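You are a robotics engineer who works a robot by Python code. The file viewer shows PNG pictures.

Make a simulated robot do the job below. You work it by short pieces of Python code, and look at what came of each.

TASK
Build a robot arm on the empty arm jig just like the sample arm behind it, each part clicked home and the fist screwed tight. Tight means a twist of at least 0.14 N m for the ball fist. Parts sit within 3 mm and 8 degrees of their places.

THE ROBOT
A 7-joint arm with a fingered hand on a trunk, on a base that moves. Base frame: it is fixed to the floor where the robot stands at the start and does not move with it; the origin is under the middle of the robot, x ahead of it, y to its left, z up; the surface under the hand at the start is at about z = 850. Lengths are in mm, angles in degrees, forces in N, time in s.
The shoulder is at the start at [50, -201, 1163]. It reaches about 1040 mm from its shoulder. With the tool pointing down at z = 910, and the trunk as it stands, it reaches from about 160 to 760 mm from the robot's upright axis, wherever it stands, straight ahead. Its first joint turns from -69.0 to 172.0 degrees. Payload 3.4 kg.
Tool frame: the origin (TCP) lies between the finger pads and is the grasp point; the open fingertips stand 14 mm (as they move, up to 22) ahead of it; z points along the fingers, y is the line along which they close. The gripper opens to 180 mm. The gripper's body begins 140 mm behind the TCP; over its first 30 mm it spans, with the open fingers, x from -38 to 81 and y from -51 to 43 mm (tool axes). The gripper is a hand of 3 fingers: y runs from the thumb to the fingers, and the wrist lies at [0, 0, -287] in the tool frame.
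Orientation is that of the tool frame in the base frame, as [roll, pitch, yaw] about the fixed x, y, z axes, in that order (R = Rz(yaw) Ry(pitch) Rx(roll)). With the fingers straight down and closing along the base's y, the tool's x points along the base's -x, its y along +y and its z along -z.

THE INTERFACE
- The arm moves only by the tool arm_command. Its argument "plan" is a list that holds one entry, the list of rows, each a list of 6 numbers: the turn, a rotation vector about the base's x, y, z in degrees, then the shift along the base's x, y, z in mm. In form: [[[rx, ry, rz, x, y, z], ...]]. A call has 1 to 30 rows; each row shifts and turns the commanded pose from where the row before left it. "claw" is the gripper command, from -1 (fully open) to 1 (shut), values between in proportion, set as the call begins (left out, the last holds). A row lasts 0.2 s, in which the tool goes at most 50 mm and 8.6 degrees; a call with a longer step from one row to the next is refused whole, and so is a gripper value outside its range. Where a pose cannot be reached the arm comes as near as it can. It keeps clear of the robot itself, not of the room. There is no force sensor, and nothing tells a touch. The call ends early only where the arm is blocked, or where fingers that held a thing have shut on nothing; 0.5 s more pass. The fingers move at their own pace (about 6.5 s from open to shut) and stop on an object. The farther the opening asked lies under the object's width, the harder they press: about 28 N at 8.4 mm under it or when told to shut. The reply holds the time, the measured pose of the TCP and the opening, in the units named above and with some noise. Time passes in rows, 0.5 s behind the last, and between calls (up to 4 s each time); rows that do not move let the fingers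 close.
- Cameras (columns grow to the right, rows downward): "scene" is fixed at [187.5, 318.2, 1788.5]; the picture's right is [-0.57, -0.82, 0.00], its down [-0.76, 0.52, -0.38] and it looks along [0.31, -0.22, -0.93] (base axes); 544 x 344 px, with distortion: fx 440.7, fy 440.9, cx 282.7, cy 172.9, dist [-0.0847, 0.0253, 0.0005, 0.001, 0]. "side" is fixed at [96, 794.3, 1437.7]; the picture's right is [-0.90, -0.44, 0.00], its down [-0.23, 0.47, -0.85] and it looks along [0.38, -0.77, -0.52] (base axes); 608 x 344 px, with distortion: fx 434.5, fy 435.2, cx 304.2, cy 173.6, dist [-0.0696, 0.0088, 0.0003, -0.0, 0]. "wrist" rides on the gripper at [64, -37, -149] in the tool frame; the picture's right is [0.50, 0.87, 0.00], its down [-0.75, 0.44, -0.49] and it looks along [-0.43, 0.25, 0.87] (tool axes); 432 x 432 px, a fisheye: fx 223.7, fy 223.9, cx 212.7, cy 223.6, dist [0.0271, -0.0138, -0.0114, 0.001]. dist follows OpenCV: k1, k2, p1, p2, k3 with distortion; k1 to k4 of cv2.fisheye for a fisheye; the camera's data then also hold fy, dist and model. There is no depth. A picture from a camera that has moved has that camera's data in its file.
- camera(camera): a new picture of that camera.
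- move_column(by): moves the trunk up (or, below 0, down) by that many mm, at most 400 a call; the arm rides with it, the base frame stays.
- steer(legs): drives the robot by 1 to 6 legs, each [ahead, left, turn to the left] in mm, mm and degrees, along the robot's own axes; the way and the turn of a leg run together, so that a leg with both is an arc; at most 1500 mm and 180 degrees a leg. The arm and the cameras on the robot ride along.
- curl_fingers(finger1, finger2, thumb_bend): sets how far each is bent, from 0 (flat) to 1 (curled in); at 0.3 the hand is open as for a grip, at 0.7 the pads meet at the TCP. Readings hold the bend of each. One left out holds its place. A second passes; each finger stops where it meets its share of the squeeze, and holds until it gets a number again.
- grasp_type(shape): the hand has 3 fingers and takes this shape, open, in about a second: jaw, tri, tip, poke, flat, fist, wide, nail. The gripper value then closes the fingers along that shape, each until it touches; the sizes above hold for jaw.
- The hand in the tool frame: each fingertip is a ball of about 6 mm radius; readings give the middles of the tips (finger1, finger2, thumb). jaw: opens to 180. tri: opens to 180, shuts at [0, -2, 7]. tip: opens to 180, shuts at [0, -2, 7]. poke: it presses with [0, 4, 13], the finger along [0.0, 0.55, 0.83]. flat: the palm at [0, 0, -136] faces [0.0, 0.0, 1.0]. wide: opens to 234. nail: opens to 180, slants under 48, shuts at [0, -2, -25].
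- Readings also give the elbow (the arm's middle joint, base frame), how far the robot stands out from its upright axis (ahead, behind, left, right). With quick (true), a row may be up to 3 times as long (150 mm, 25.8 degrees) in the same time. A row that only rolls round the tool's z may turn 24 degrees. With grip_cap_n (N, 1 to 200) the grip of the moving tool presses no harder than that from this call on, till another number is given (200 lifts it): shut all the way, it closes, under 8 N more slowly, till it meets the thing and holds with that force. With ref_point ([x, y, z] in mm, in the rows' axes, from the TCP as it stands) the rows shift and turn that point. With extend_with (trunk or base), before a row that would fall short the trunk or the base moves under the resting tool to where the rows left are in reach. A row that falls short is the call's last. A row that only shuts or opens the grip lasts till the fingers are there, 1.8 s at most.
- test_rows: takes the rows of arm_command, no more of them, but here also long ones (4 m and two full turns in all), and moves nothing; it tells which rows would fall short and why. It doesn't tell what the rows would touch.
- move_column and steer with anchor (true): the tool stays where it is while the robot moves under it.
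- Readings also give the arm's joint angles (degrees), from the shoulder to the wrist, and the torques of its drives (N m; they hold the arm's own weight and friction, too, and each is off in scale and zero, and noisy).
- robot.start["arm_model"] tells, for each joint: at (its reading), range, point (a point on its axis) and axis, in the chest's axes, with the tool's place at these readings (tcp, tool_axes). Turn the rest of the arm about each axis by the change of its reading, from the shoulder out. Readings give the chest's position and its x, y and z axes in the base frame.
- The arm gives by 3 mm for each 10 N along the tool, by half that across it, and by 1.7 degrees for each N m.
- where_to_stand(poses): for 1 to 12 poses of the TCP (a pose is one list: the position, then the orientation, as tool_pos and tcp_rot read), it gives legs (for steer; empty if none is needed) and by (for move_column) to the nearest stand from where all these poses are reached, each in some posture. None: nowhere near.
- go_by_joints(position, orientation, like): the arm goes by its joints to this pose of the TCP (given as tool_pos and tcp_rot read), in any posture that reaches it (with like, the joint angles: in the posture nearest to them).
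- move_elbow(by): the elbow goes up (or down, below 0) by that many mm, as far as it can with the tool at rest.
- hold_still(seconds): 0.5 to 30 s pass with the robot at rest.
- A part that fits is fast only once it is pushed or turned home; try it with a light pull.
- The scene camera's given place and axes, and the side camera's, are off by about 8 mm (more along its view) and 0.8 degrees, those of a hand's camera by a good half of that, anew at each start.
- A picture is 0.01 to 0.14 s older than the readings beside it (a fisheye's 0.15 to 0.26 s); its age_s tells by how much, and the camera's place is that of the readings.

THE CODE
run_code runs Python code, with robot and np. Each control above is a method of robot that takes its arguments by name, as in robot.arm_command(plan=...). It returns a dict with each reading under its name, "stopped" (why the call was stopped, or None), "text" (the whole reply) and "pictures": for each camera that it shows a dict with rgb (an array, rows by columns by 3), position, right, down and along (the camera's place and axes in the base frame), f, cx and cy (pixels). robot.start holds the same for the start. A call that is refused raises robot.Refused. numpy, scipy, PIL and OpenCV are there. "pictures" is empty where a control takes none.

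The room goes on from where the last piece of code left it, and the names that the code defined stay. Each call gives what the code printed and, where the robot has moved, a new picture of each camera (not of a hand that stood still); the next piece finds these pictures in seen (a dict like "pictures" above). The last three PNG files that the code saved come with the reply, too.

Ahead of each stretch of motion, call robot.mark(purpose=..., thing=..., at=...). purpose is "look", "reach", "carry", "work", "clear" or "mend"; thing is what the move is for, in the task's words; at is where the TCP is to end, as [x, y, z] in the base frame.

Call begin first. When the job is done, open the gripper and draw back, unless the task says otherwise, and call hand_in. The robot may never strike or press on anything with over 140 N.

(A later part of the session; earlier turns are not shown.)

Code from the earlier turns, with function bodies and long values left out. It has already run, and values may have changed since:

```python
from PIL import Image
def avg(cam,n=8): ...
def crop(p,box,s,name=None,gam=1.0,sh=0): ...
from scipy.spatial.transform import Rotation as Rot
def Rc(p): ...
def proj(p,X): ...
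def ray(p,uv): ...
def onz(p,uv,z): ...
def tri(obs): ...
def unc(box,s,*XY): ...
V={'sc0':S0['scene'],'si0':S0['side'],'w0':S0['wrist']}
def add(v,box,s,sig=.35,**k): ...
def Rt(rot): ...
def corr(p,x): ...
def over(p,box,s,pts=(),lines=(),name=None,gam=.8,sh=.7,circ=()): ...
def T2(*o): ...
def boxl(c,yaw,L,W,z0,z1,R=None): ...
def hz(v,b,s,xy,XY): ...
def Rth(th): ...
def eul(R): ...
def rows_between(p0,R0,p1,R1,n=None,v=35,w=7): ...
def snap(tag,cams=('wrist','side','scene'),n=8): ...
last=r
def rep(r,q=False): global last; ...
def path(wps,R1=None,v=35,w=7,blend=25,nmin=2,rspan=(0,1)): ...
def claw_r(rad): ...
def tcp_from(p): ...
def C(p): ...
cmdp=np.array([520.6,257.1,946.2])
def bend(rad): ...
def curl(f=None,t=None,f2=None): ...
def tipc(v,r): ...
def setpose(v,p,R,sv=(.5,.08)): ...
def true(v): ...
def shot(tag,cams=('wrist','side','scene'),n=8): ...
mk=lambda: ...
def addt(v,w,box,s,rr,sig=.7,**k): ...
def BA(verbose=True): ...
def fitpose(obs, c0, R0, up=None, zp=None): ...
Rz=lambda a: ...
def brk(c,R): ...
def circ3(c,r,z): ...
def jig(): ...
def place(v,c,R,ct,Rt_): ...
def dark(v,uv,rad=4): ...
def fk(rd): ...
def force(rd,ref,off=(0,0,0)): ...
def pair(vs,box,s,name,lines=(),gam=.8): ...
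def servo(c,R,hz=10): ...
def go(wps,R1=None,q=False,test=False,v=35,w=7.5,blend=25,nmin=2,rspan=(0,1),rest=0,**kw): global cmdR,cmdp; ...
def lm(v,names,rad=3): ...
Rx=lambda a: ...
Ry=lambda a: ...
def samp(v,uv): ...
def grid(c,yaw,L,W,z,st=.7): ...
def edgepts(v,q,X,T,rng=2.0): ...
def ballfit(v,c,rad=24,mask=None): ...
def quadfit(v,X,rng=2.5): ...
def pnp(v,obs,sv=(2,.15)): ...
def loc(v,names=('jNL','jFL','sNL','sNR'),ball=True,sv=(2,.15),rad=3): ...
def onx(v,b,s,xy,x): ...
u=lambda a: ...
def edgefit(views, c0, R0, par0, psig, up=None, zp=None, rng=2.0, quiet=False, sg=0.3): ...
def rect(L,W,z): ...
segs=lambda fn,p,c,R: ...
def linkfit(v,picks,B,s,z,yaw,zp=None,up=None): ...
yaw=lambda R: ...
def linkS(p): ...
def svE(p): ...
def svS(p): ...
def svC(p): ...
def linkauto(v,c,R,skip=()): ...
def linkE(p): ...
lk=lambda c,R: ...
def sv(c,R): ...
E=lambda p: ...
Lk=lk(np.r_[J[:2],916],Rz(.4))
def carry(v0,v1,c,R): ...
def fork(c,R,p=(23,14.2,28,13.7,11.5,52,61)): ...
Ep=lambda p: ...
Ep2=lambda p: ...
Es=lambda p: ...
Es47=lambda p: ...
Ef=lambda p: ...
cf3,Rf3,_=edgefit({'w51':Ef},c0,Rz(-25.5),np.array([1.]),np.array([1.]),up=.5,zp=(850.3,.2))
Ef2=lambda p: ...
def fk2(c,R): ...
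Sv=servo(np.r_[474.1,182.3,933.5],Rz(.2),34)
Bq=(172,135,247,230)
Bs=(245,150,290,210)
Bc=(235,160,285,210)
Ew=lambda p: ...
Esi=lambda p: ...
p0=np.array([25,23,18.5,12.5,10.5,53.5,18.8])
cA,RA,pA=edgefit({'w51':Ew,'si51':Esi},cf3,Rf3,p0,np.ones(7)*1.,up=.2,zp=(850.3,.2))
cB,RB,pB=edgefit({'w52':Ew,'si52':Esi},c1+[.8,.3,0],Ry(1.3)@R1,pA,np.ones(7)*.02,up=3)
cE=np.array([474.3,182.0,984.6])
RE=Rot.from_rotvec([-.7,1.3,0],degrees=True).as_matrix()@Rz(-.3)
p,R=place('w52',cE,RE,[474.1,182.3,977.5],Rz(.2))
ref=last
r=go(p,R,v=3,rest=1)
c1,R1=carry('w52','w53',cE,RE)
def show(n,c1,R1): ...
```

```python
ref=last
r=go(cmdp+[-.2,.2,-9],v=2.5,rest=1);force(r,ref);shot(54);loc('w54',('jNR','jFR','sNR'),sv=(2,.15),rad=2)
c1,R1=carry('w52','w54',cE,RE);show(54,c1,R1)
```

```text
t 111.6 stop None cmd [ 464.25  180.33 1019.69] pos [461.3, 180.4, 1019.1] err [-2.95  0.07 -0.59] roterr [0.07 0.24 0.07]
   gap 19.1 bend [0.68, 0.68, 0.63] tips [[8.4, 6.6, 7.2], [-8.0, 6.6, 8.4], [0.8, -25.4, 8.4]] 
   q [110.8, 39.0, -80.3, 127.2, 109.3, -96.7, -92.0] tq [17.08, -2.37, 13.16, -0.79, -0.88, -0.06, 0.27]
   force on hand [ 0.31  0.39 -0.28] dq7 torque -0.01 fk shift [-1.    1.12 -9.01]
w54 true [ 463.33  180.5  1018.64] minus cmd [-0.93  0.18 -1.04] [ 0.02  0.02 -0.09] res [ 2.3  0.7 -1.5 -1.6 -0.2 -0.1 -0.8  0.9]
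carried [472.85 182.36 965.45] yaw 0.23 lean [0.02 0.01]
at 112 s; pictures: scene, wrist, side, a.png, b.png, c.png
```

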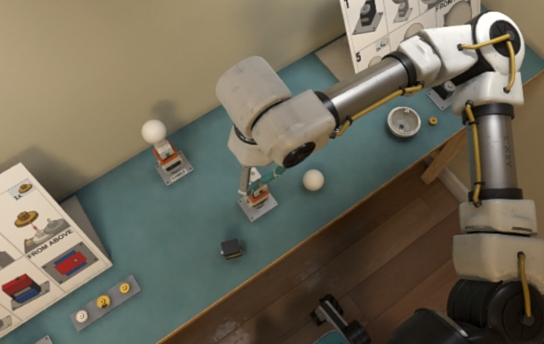

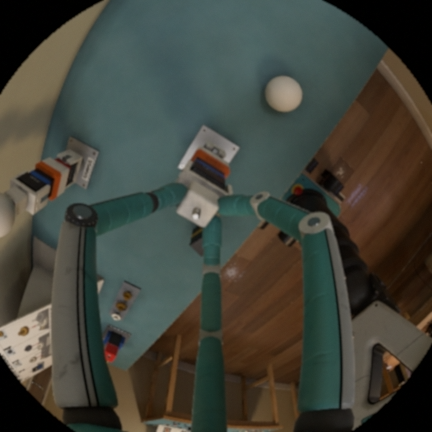

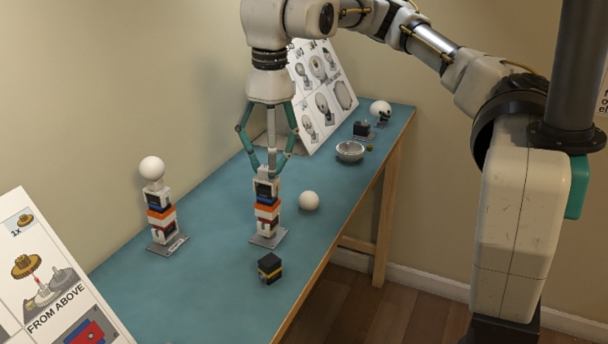

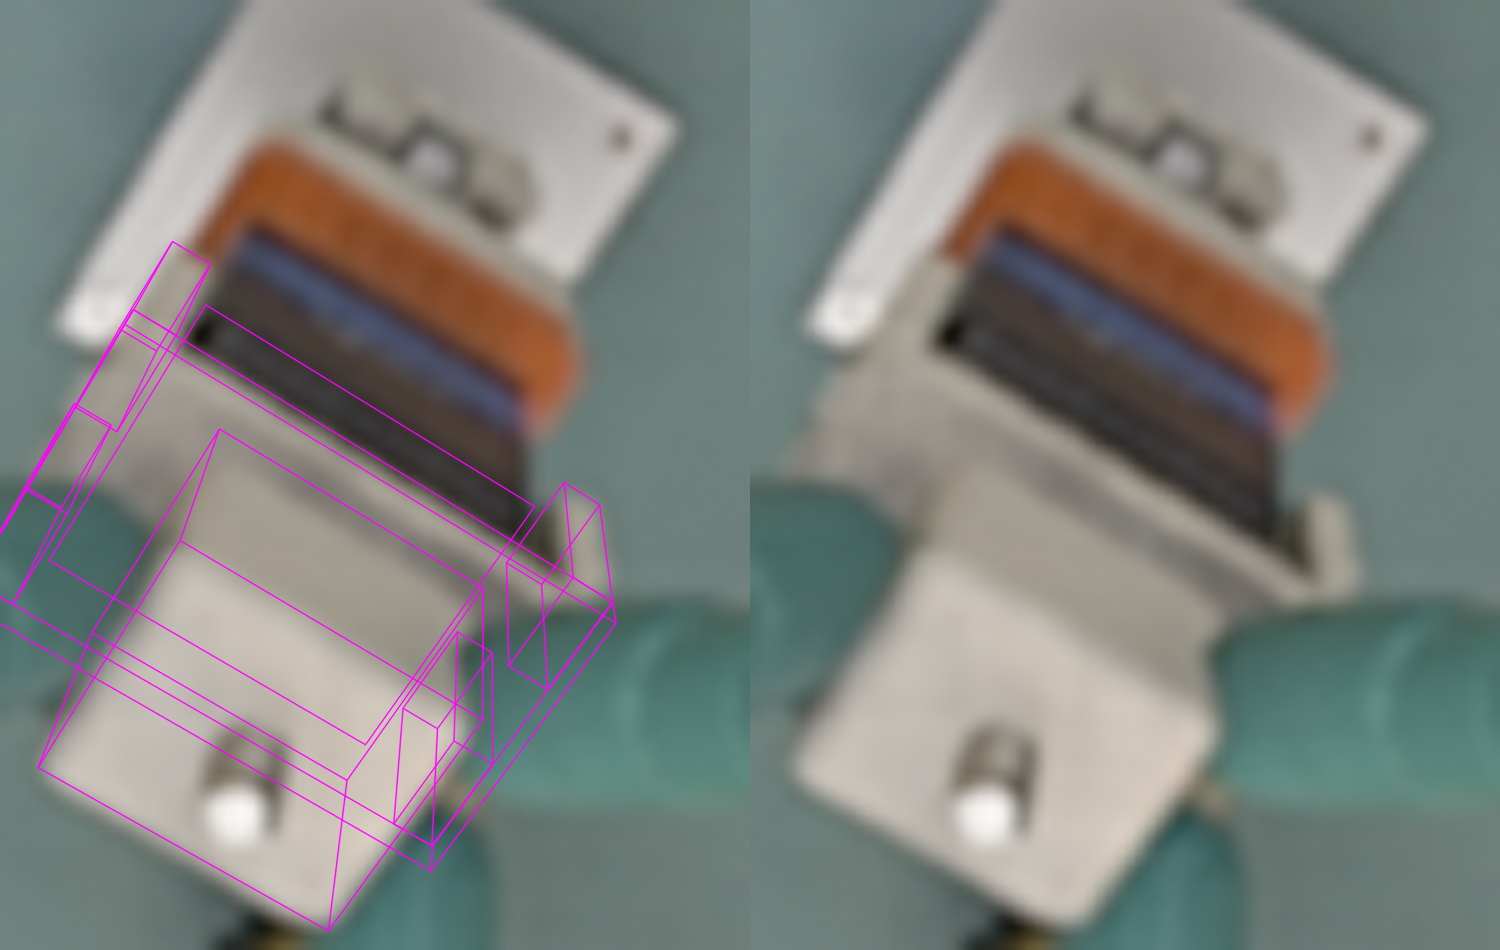

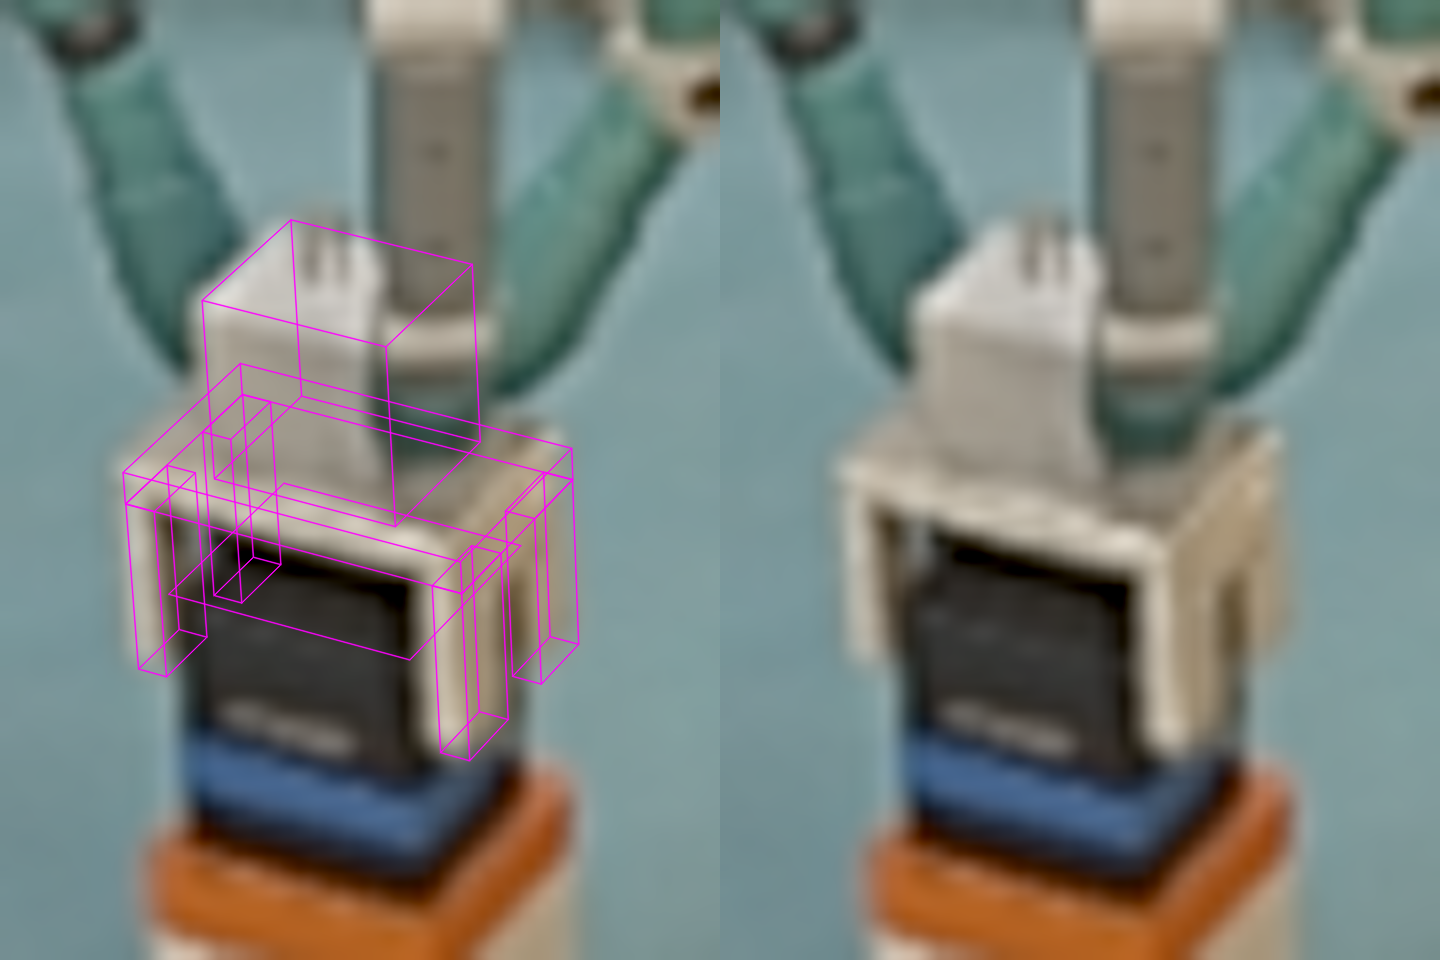

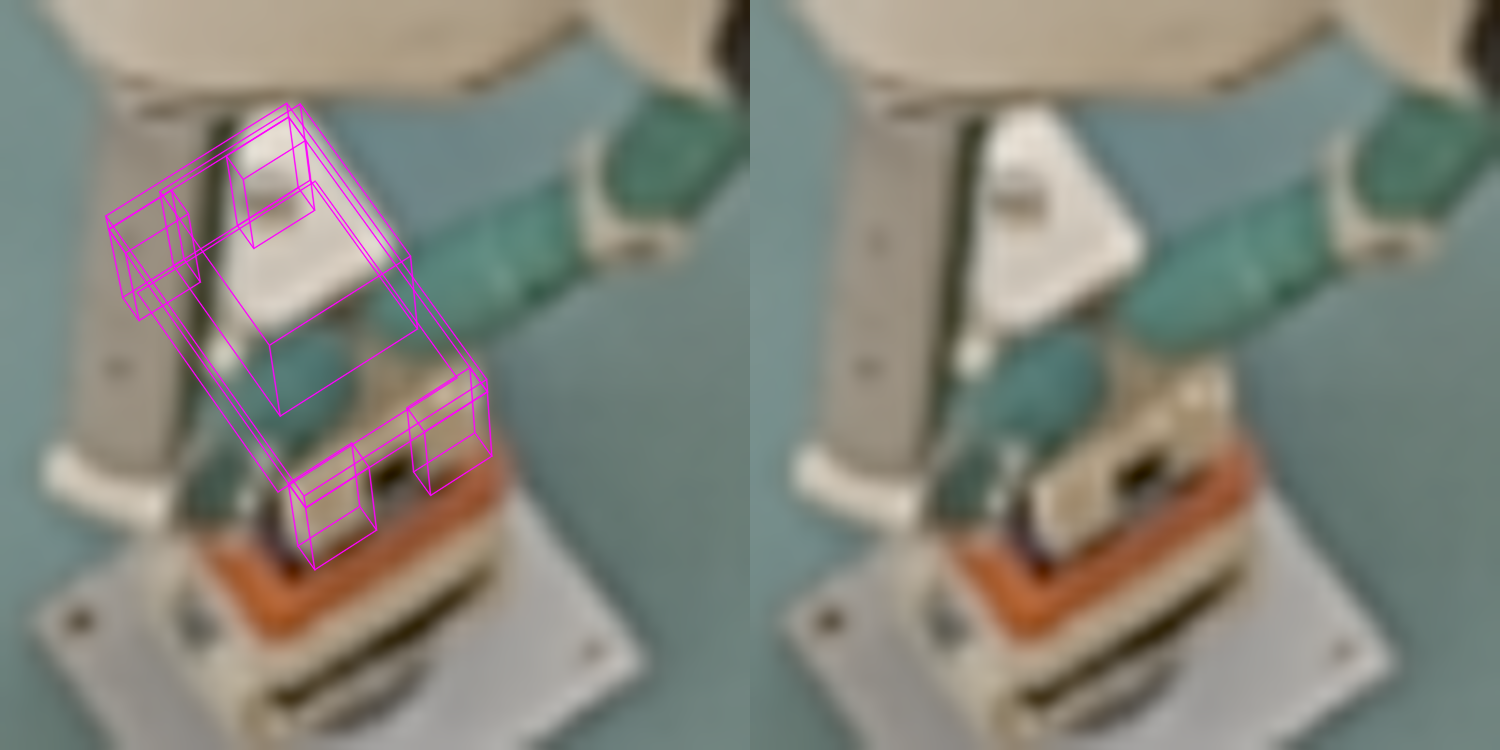

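```python
ref=last
robot.mark(purpose='work',thing='white fork (forearm)',at=[float(cmdp[0]),float(cmdp[1]),1003.])
r=go(cmdp+[.4,0,-16.5],v=3,rest=1);force(r,ref);shot(55);loc('w55',('jNR','jFR','sNR'),sv=(2,.15),rad=2)
c1,R1=carry('w52','w55',cE,RE);show(55,np.r_[474.1,182.3,959.],Rz(.3))
```

```text
t 113.5 stop None cmd [ 464.65  180.33 1003.19] pos [461.4, 178.8, 1008.5] err [-3.25 -1.53  5.31] roterr [0.18 0.05 0.06]
   gap 19.1 bend [0.68, 0.68, 0.62] tips [[8.8, 8.0, 7.3], [-8.5, 6.9, 7.0], [-0.2, -26.4, 8.3]] 
   q [109.5, 39.4, -80.9, 128.0, 107.5, -96.0, -91.8] tq [12.8, -2.35, 9.4, 0.08, -0.35, -0.17, 0.28]
   force on hand [-0.94  0.16 10.57] dq7 torque 0.01 fk shift [  1.82  -0.95 -11.32]
w55 true [ 464.78  180.27 1006.9 ] minus cmd [ 0.13 -0.05  3.71] [ 0.06 -0.06 -0.1 ] res [ 1.   0.2 -0.5 -0.6 -1.8 -0.1 -0.3  0.5]
carried [474.38 182.17 953.72] yaw 0.22 lean [-0.07 -0.03]
at 114 s; pictures: scene, wrist, side, a.png, b.png, c.png
```

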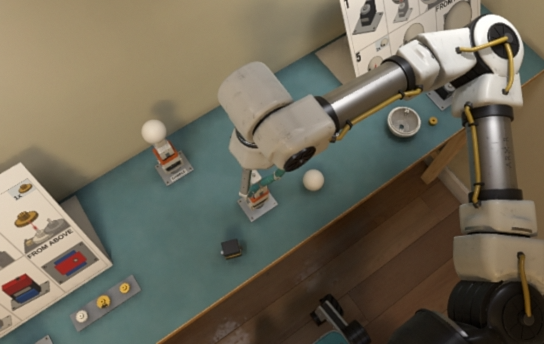

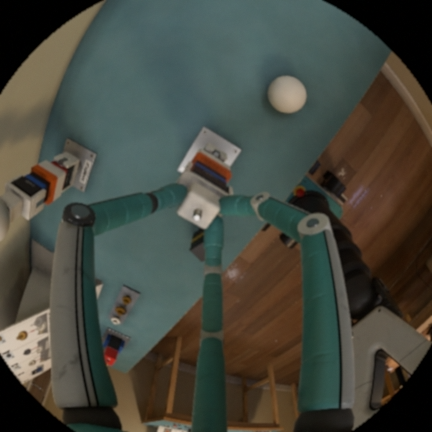

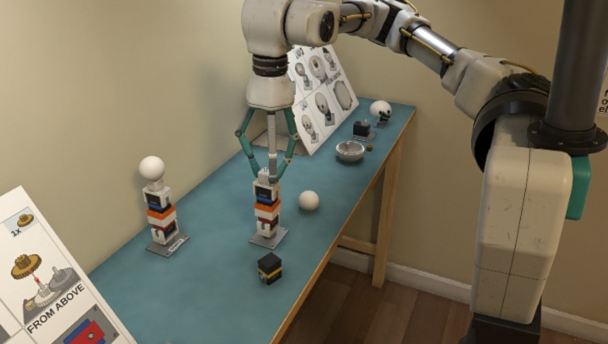

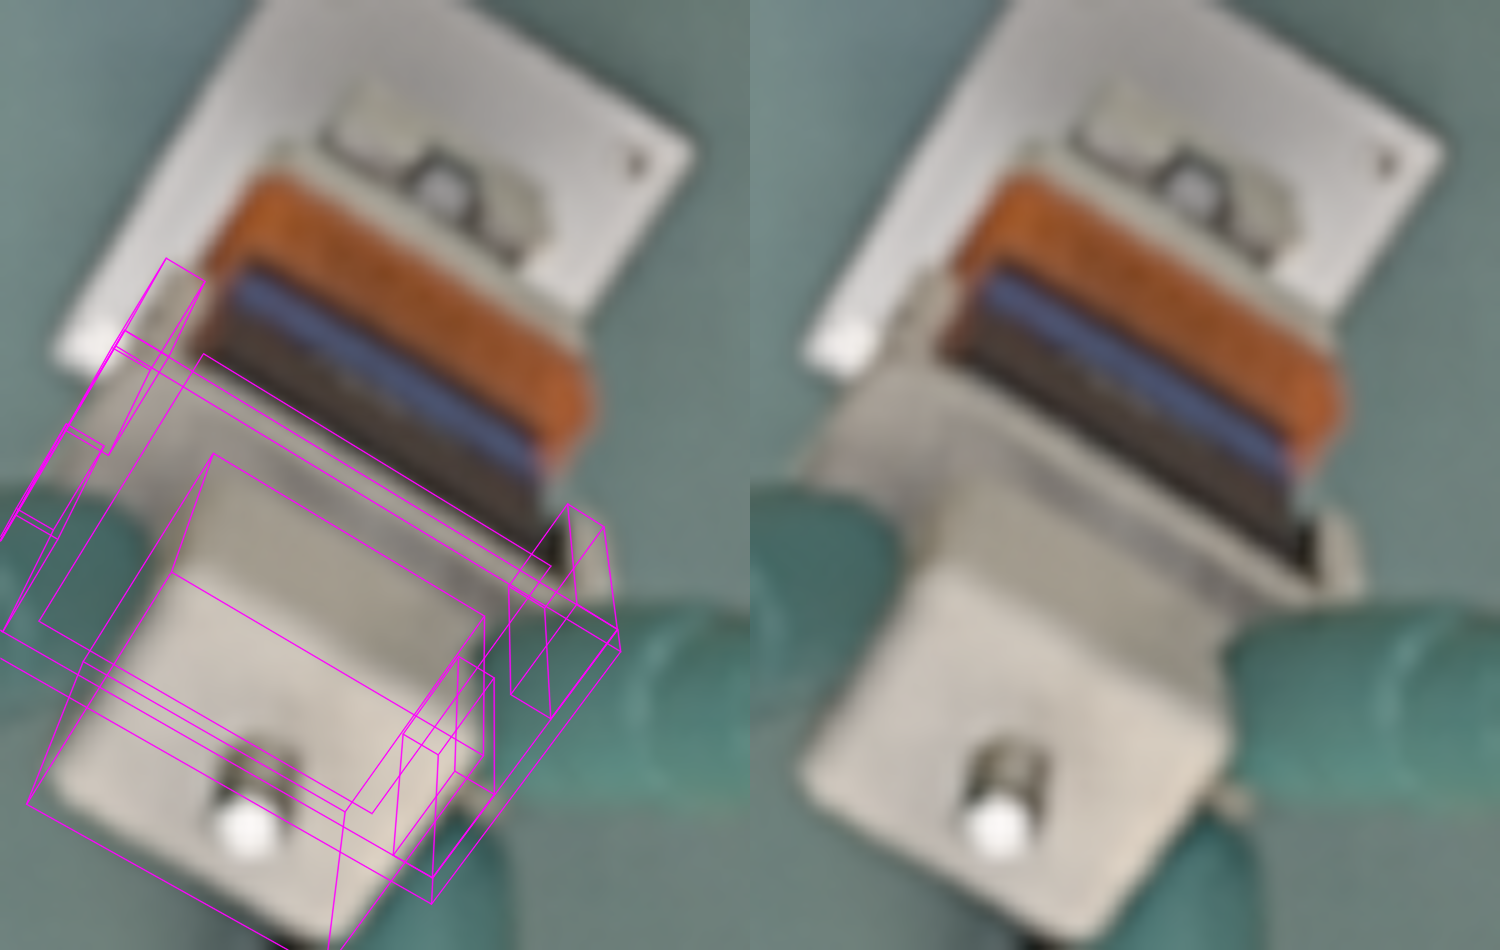

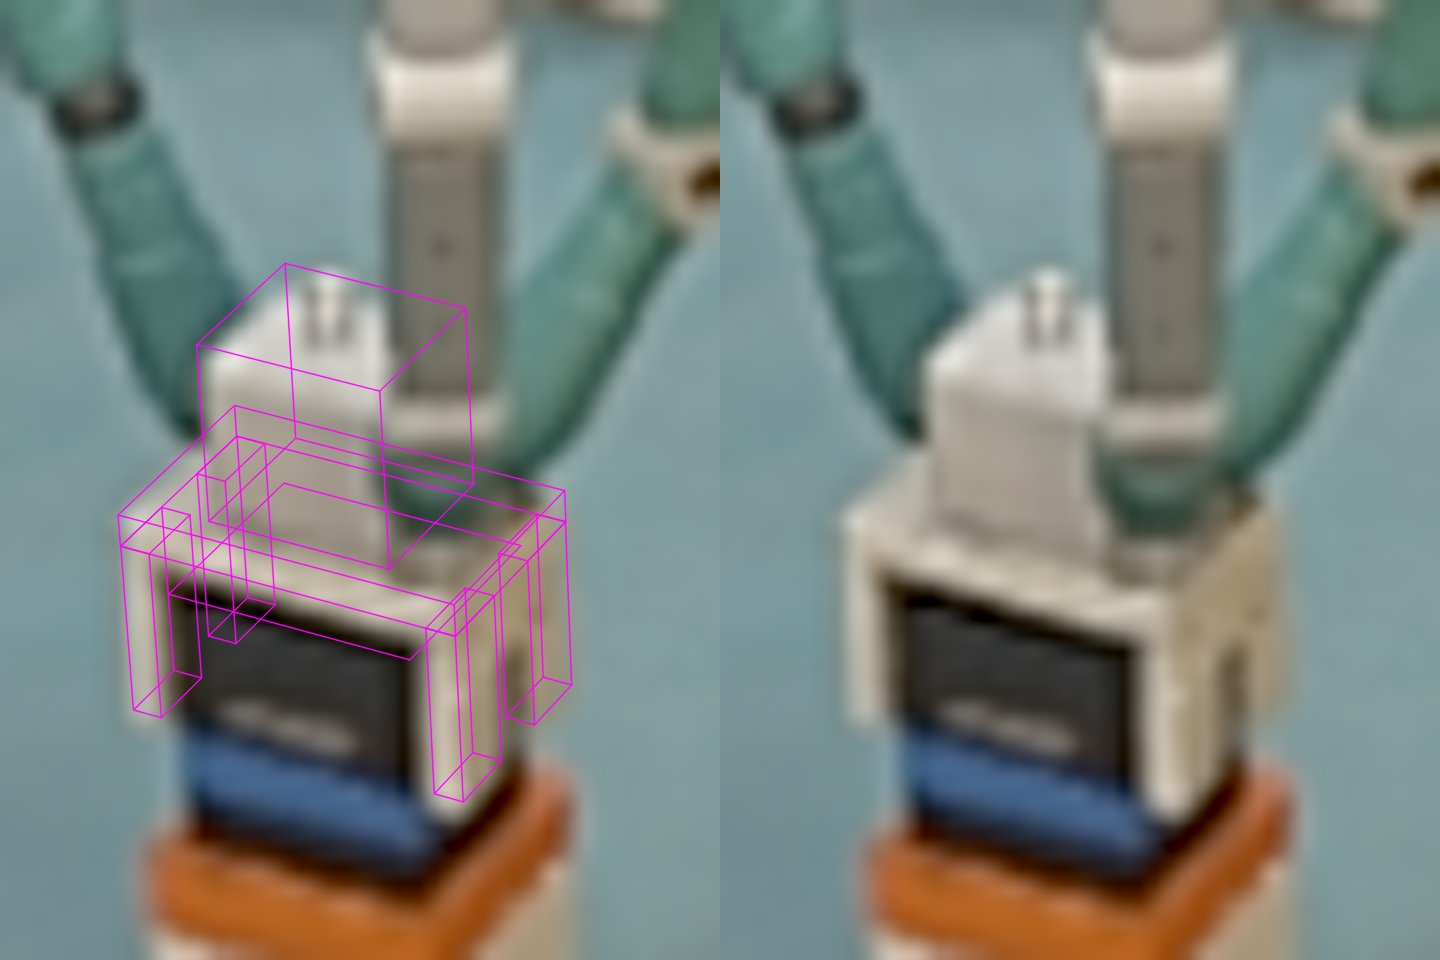

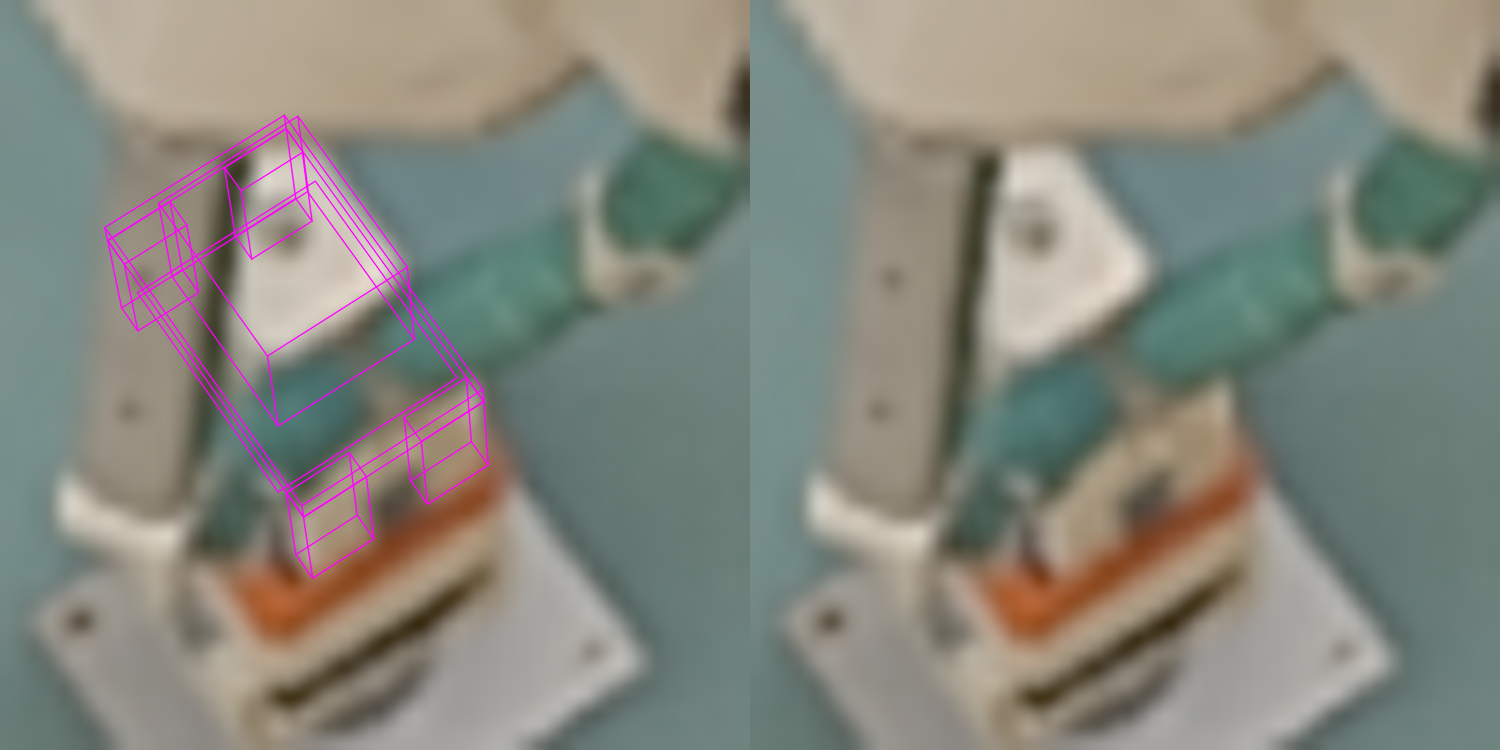

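```python
r=go(cmdp+[0,0,-4.5],v=3,rest=1);F=force(r,ref);shot(56)
pair(['si55','si56'],Bs,16,'c.png',lines=fk2(np.r_[474.1,182.3,957.],Rz(.3))[1:2])
if F[2]>14:
    r=go([cmdp[0],cmdp[1],1012.5],v=5,rest=1);force(r,ref);shot(57)
    pair(['si56','si57'],Bs,16,'b.png',lines=fk2(np.r_[474.1,182.3,957.],Rz(.3))[1:2])
    pair(['w56','w57'],Bq,10,'a.png')
```

```text
t 114.3 stop None cmd [464.65 180.33 998.69] pos [460.9, 179.2, 1006.1] err [-3.75 -1.13  7.41] roterr [ 0.29 -0.25  0.06]
   gap 18.9 bend [0.68, 0.69, 0.62] tips [[7.2, 7.0, 8.5], [-8.5, 6.9, 7.0], [-0.2, -26.4, 8.3]] 
   q [109.2, 39.5, -81.0, 128.2, 107.1, -95.9, -91.9] tq [9.12, -1.59, 6.01, 1.23, -0.02, -0.1, 0.35]
   force on hand [-2.29 -0.14 20.26] dq7 torque 0.08 fk shift [  2.25  -1.39 -13.36]
t 115.5 stop None cmd [ 464.65  180.33 1012.5 ] pos [460.5, 180.3, 1009.7] err [-4.15 -0.03 -2.8 ] roterr [0.06 0.54 0.07]
   gap 19.1 bend [0.68, 0.68, 0.62] tips [[8.2, 7.8, 9.0], [-8.6, 7.1, 7.6], [-0.2, -26.4, 8.3]] 
   q [109.6, 39.0, -80.6, 127.6, 108.3, -96.5, -91.8] tq [20.73, -2.11, 15.87, -1.16, -1.73, 0.25, 0.32]
   force on hand [-0.94 -0.89 -7.42] dq7 torque 0.05 fk shift [ -0.53   0.04 -10.03]
at 116 s; pictures: scene, wrist, side, c.png, b.png, a.png
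```

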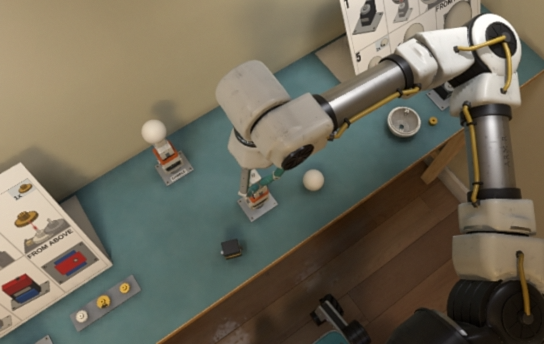

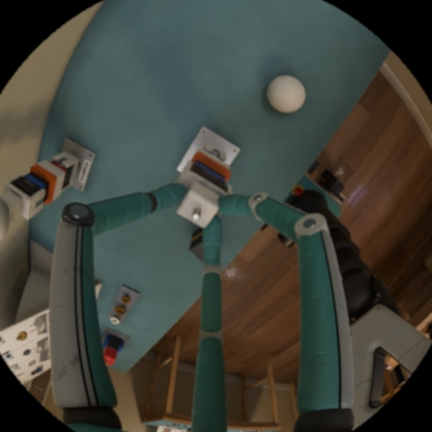

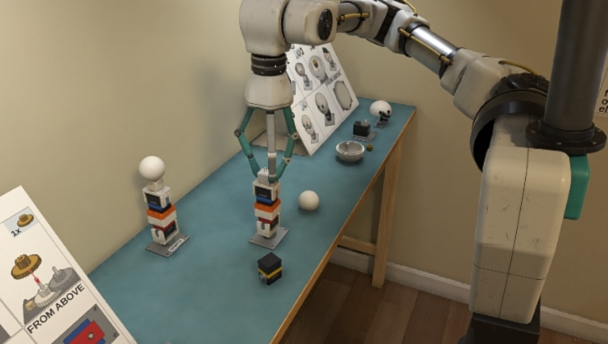

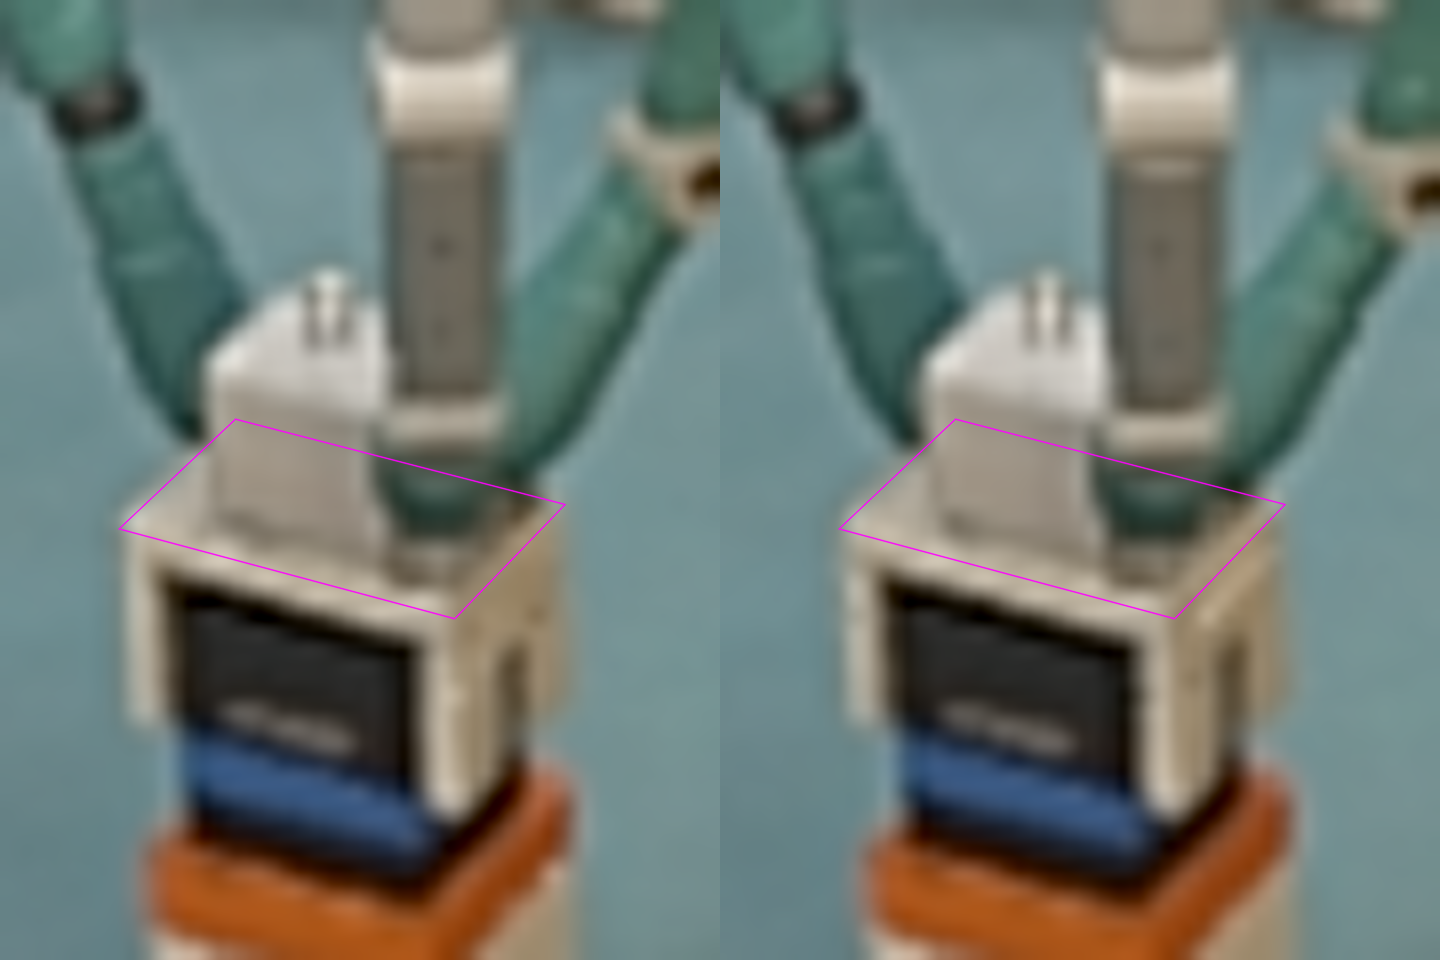

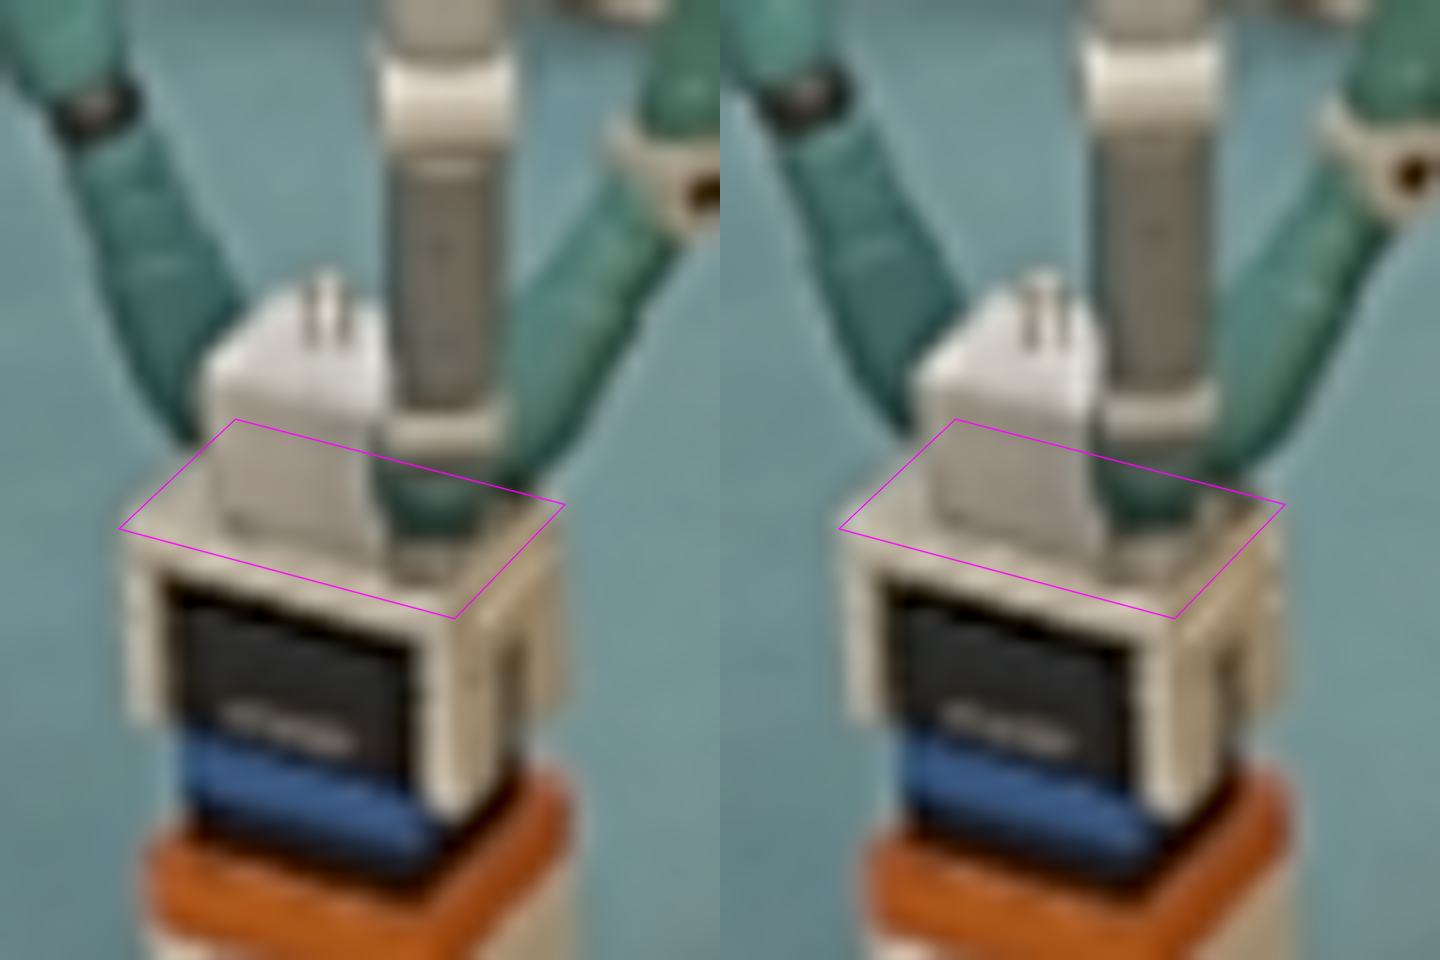

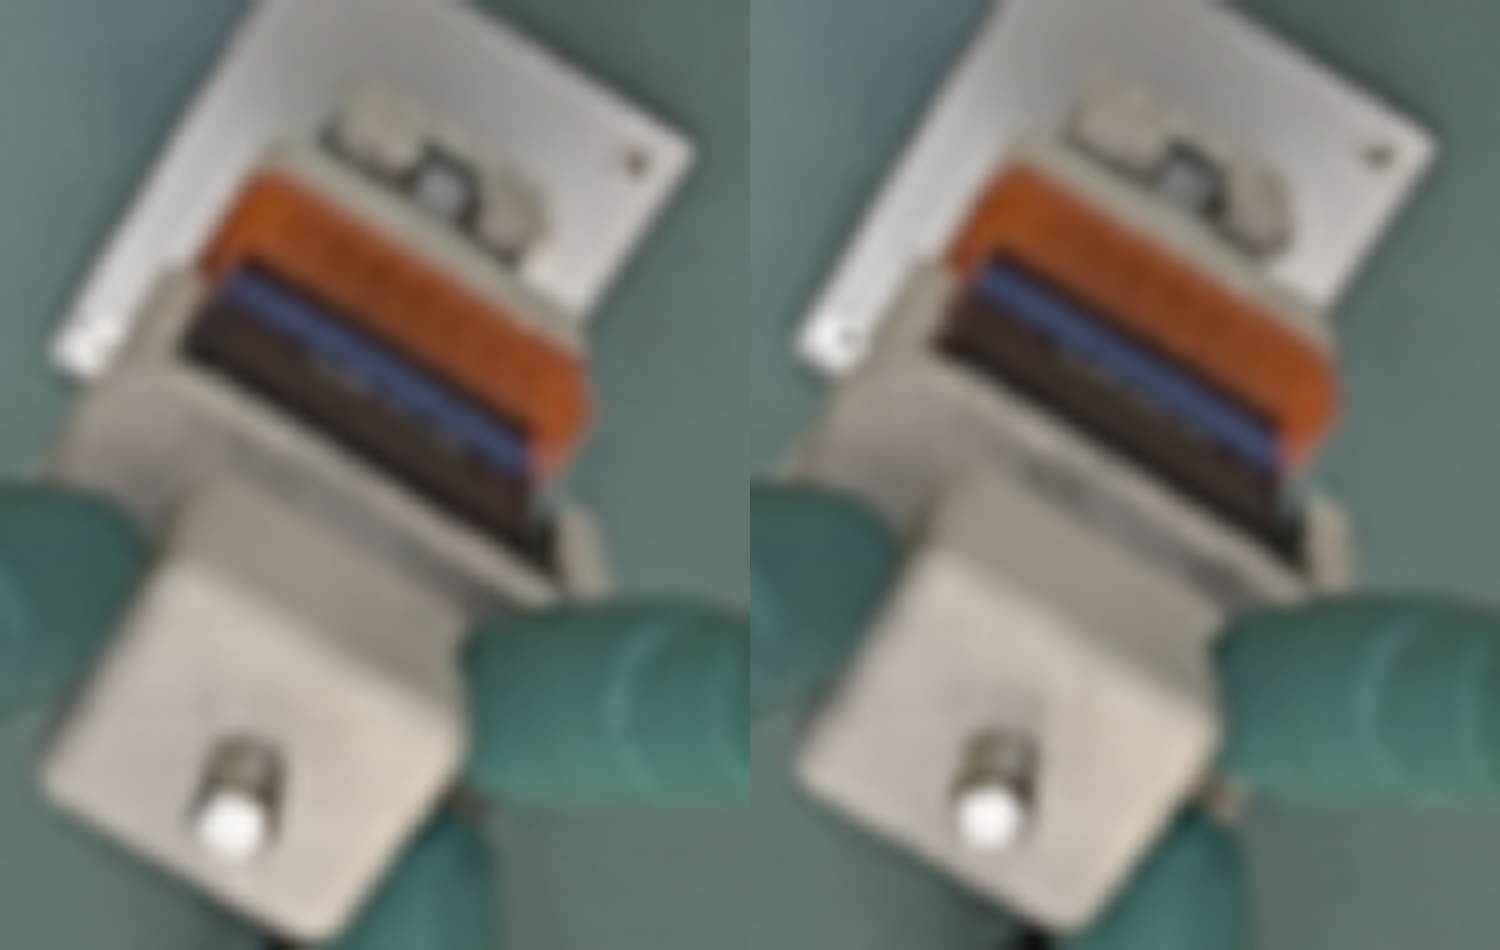

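```python
loc('w57',('jNR','jFR','sNR'),sv=(2,.15),rad=2)
q=C(V['w57'])
for z in(1017,1018,1019,1020):print(onz(q,unc(Bq,10,(238,818))[0],z))
gb=np.array([443.05,53.3,879.])
W=[[cmdp[0],cmdp[1],1055],[gb[0],gb[1],1045],[gb[0],gb[1],915]]
for th in(225,240,250):
    go(W,Rth(th),v=28,blend=28,rspan=(.12,.7),rest=1,test=True)
print(robot.start['arm_model'])
```

```text
w57 true [ 463.8   180.41 1007.82] minus cmd [-0.85  0.08 -4.68] [-0.02  0.07 -0.02] res [ 0.9  0.9 -0.4 -1.2  1.  -0.2 -0.6  0.3]
[[ 473.02  183.75 1017.  ]]
[[ 473.21  183.24 1018.  ]]
[[ 473.4   182.73 1019.  ]]
[[ 473.59  182.23 1020.  ]]
every row is in reach
fingertips at the last pose, as now bent (base frame): [[441.0, 42.0, 906.0], [429.0, 53.0, 907.0], [458.0, 71.0, 907.0]]
every row is in reach
fingertips at the last pose, as now bent (base frame): [[444.0, 42.0, 906.0], [430.0, 50.0, 907.0], [453.0, 75.0, 907.0]]
every row is in reach
fingertips at the last pose, as now bent (base frame): [[445.0, 43.0, 906.0], [430.0, 49.0, 907.0], [449.0, 77.0, 907.0]]
{'at': [115.74, 15.36, -67.73, 92.7, 112.59, -115.16, -3.76], 'range': [[-66.0, 170.0], [-23.0, 147.0], [-147.0, 147.0], [2.0, 144.0], [-164.0, 164.0], [-115.0, 115.0], [-172.0, 172.0]], 'point': [[15.6, -123.3, 0.6], [15.5, -198.2, 0.7], [115.6, -228.7, 49.5], [350.9, -271.2, 177.7], [380.3, -175.5, 240.3], [449.5, 38.8, 350.2], [455.4, 38.6, 295.5]], 'axis': [[-0.0002, -1.0, 0.0024], [0.4377, -0.0022, -0.8991], [0.8669, -0.2642, 0.4227], [-0.4954, -0.3635, 0.7889], [0.0138, 0.9048, 0.4256], [0.9922, -0.0651, 0.1061], [0.1061, -0.0037, -0.9943]], 'slides': [False, False, False, False, False, False, False], 'tcp': [480.0, 37.7, 64.6], 'tool_axes': [[-0.9944, -0.0006, -0.1061], [-0.0002, 1.0, -0.0038], [0.1061, -0.0037, -0.9943]]}
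at 116 s; pictures: scene, wrist, side
```

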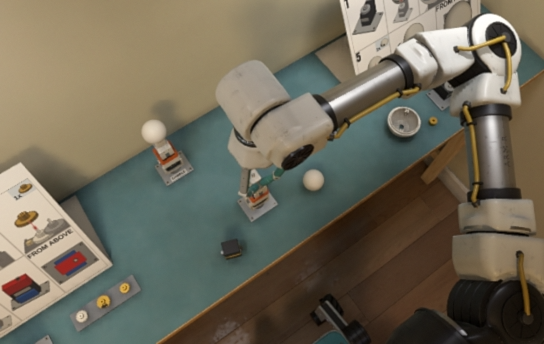

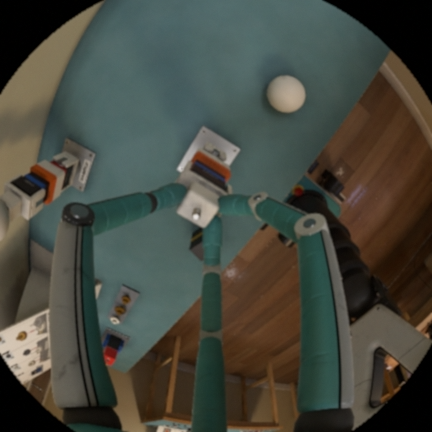

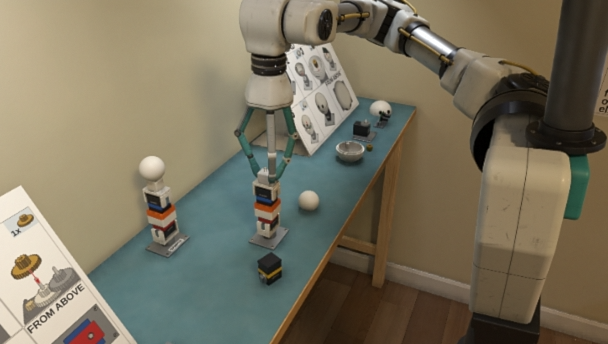

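```python
robot.mark(purpose='clear',thing='white fork (forearm)',at=[float(cmdp[0]),float(cmdp[1]),1050.])
r=curl(38,41);shot(58)
robot.mark(purpose='reach',thing='ball fist',at=gb.tolist())
W=[[cmdp[0],cmdp[1],1062],[gb[0],gb[1],1055],[gb[0],gb[1],915]]
r=go(W,Rth(245),v=28,blend=26,rspan=(.12,.7),rest=1,claw=claw_r(42));shot(59)
over(V['w59'],(60,90,340,370),4,pts=mk(),name='a.png')
over(V['si59'],(230,130,360,260),7,name='b.png');
```

```text
t 116.6 stop None cmd [ 464.65  180.33 1012.5 ] pos [462.3, 180.5, 1012.3] err [-2.35  0.17 -0.2 ] roterr [-0.03  0.14  0.07]
   gap 56.9 bend [0.55, 0.55, 0.54] tips [[35.2, 19.8, 8.3], [-33.8, 20.0, 7.1], [0.0, -43.6, 6.4]] 
   q [109.7, 39.0, -80.4, 127.6, 108.2, -96.5, -91.8] tq [17.13, -1.27, 13.27, -0.23, -0.8, 0.02, 0.3]
t 120.4 stop None cmd [443.05  53.3  915.  ] pos [440.3, 51.3, 914.3] err [-2.75 -2.   -0.7 ] roterr [-0.05  0.13  0.3 ]
   gap 72.2 bend [0.54, 0.54, 0.54] tips [[36.1, 20.8, 8.0], [-36.8, 21.6, 6.5], [0.0, -43.6, 6.4]] 
   q [91.6, 59.2, -77.6, 138.3, 95.1, -97.8, -165.9] tq [13.86, -0.5, 12.67, 1.83, -0.86, 0.14, 0.36]
at 120 s; pictures: scene, wrist, side, a.png, b.png
```

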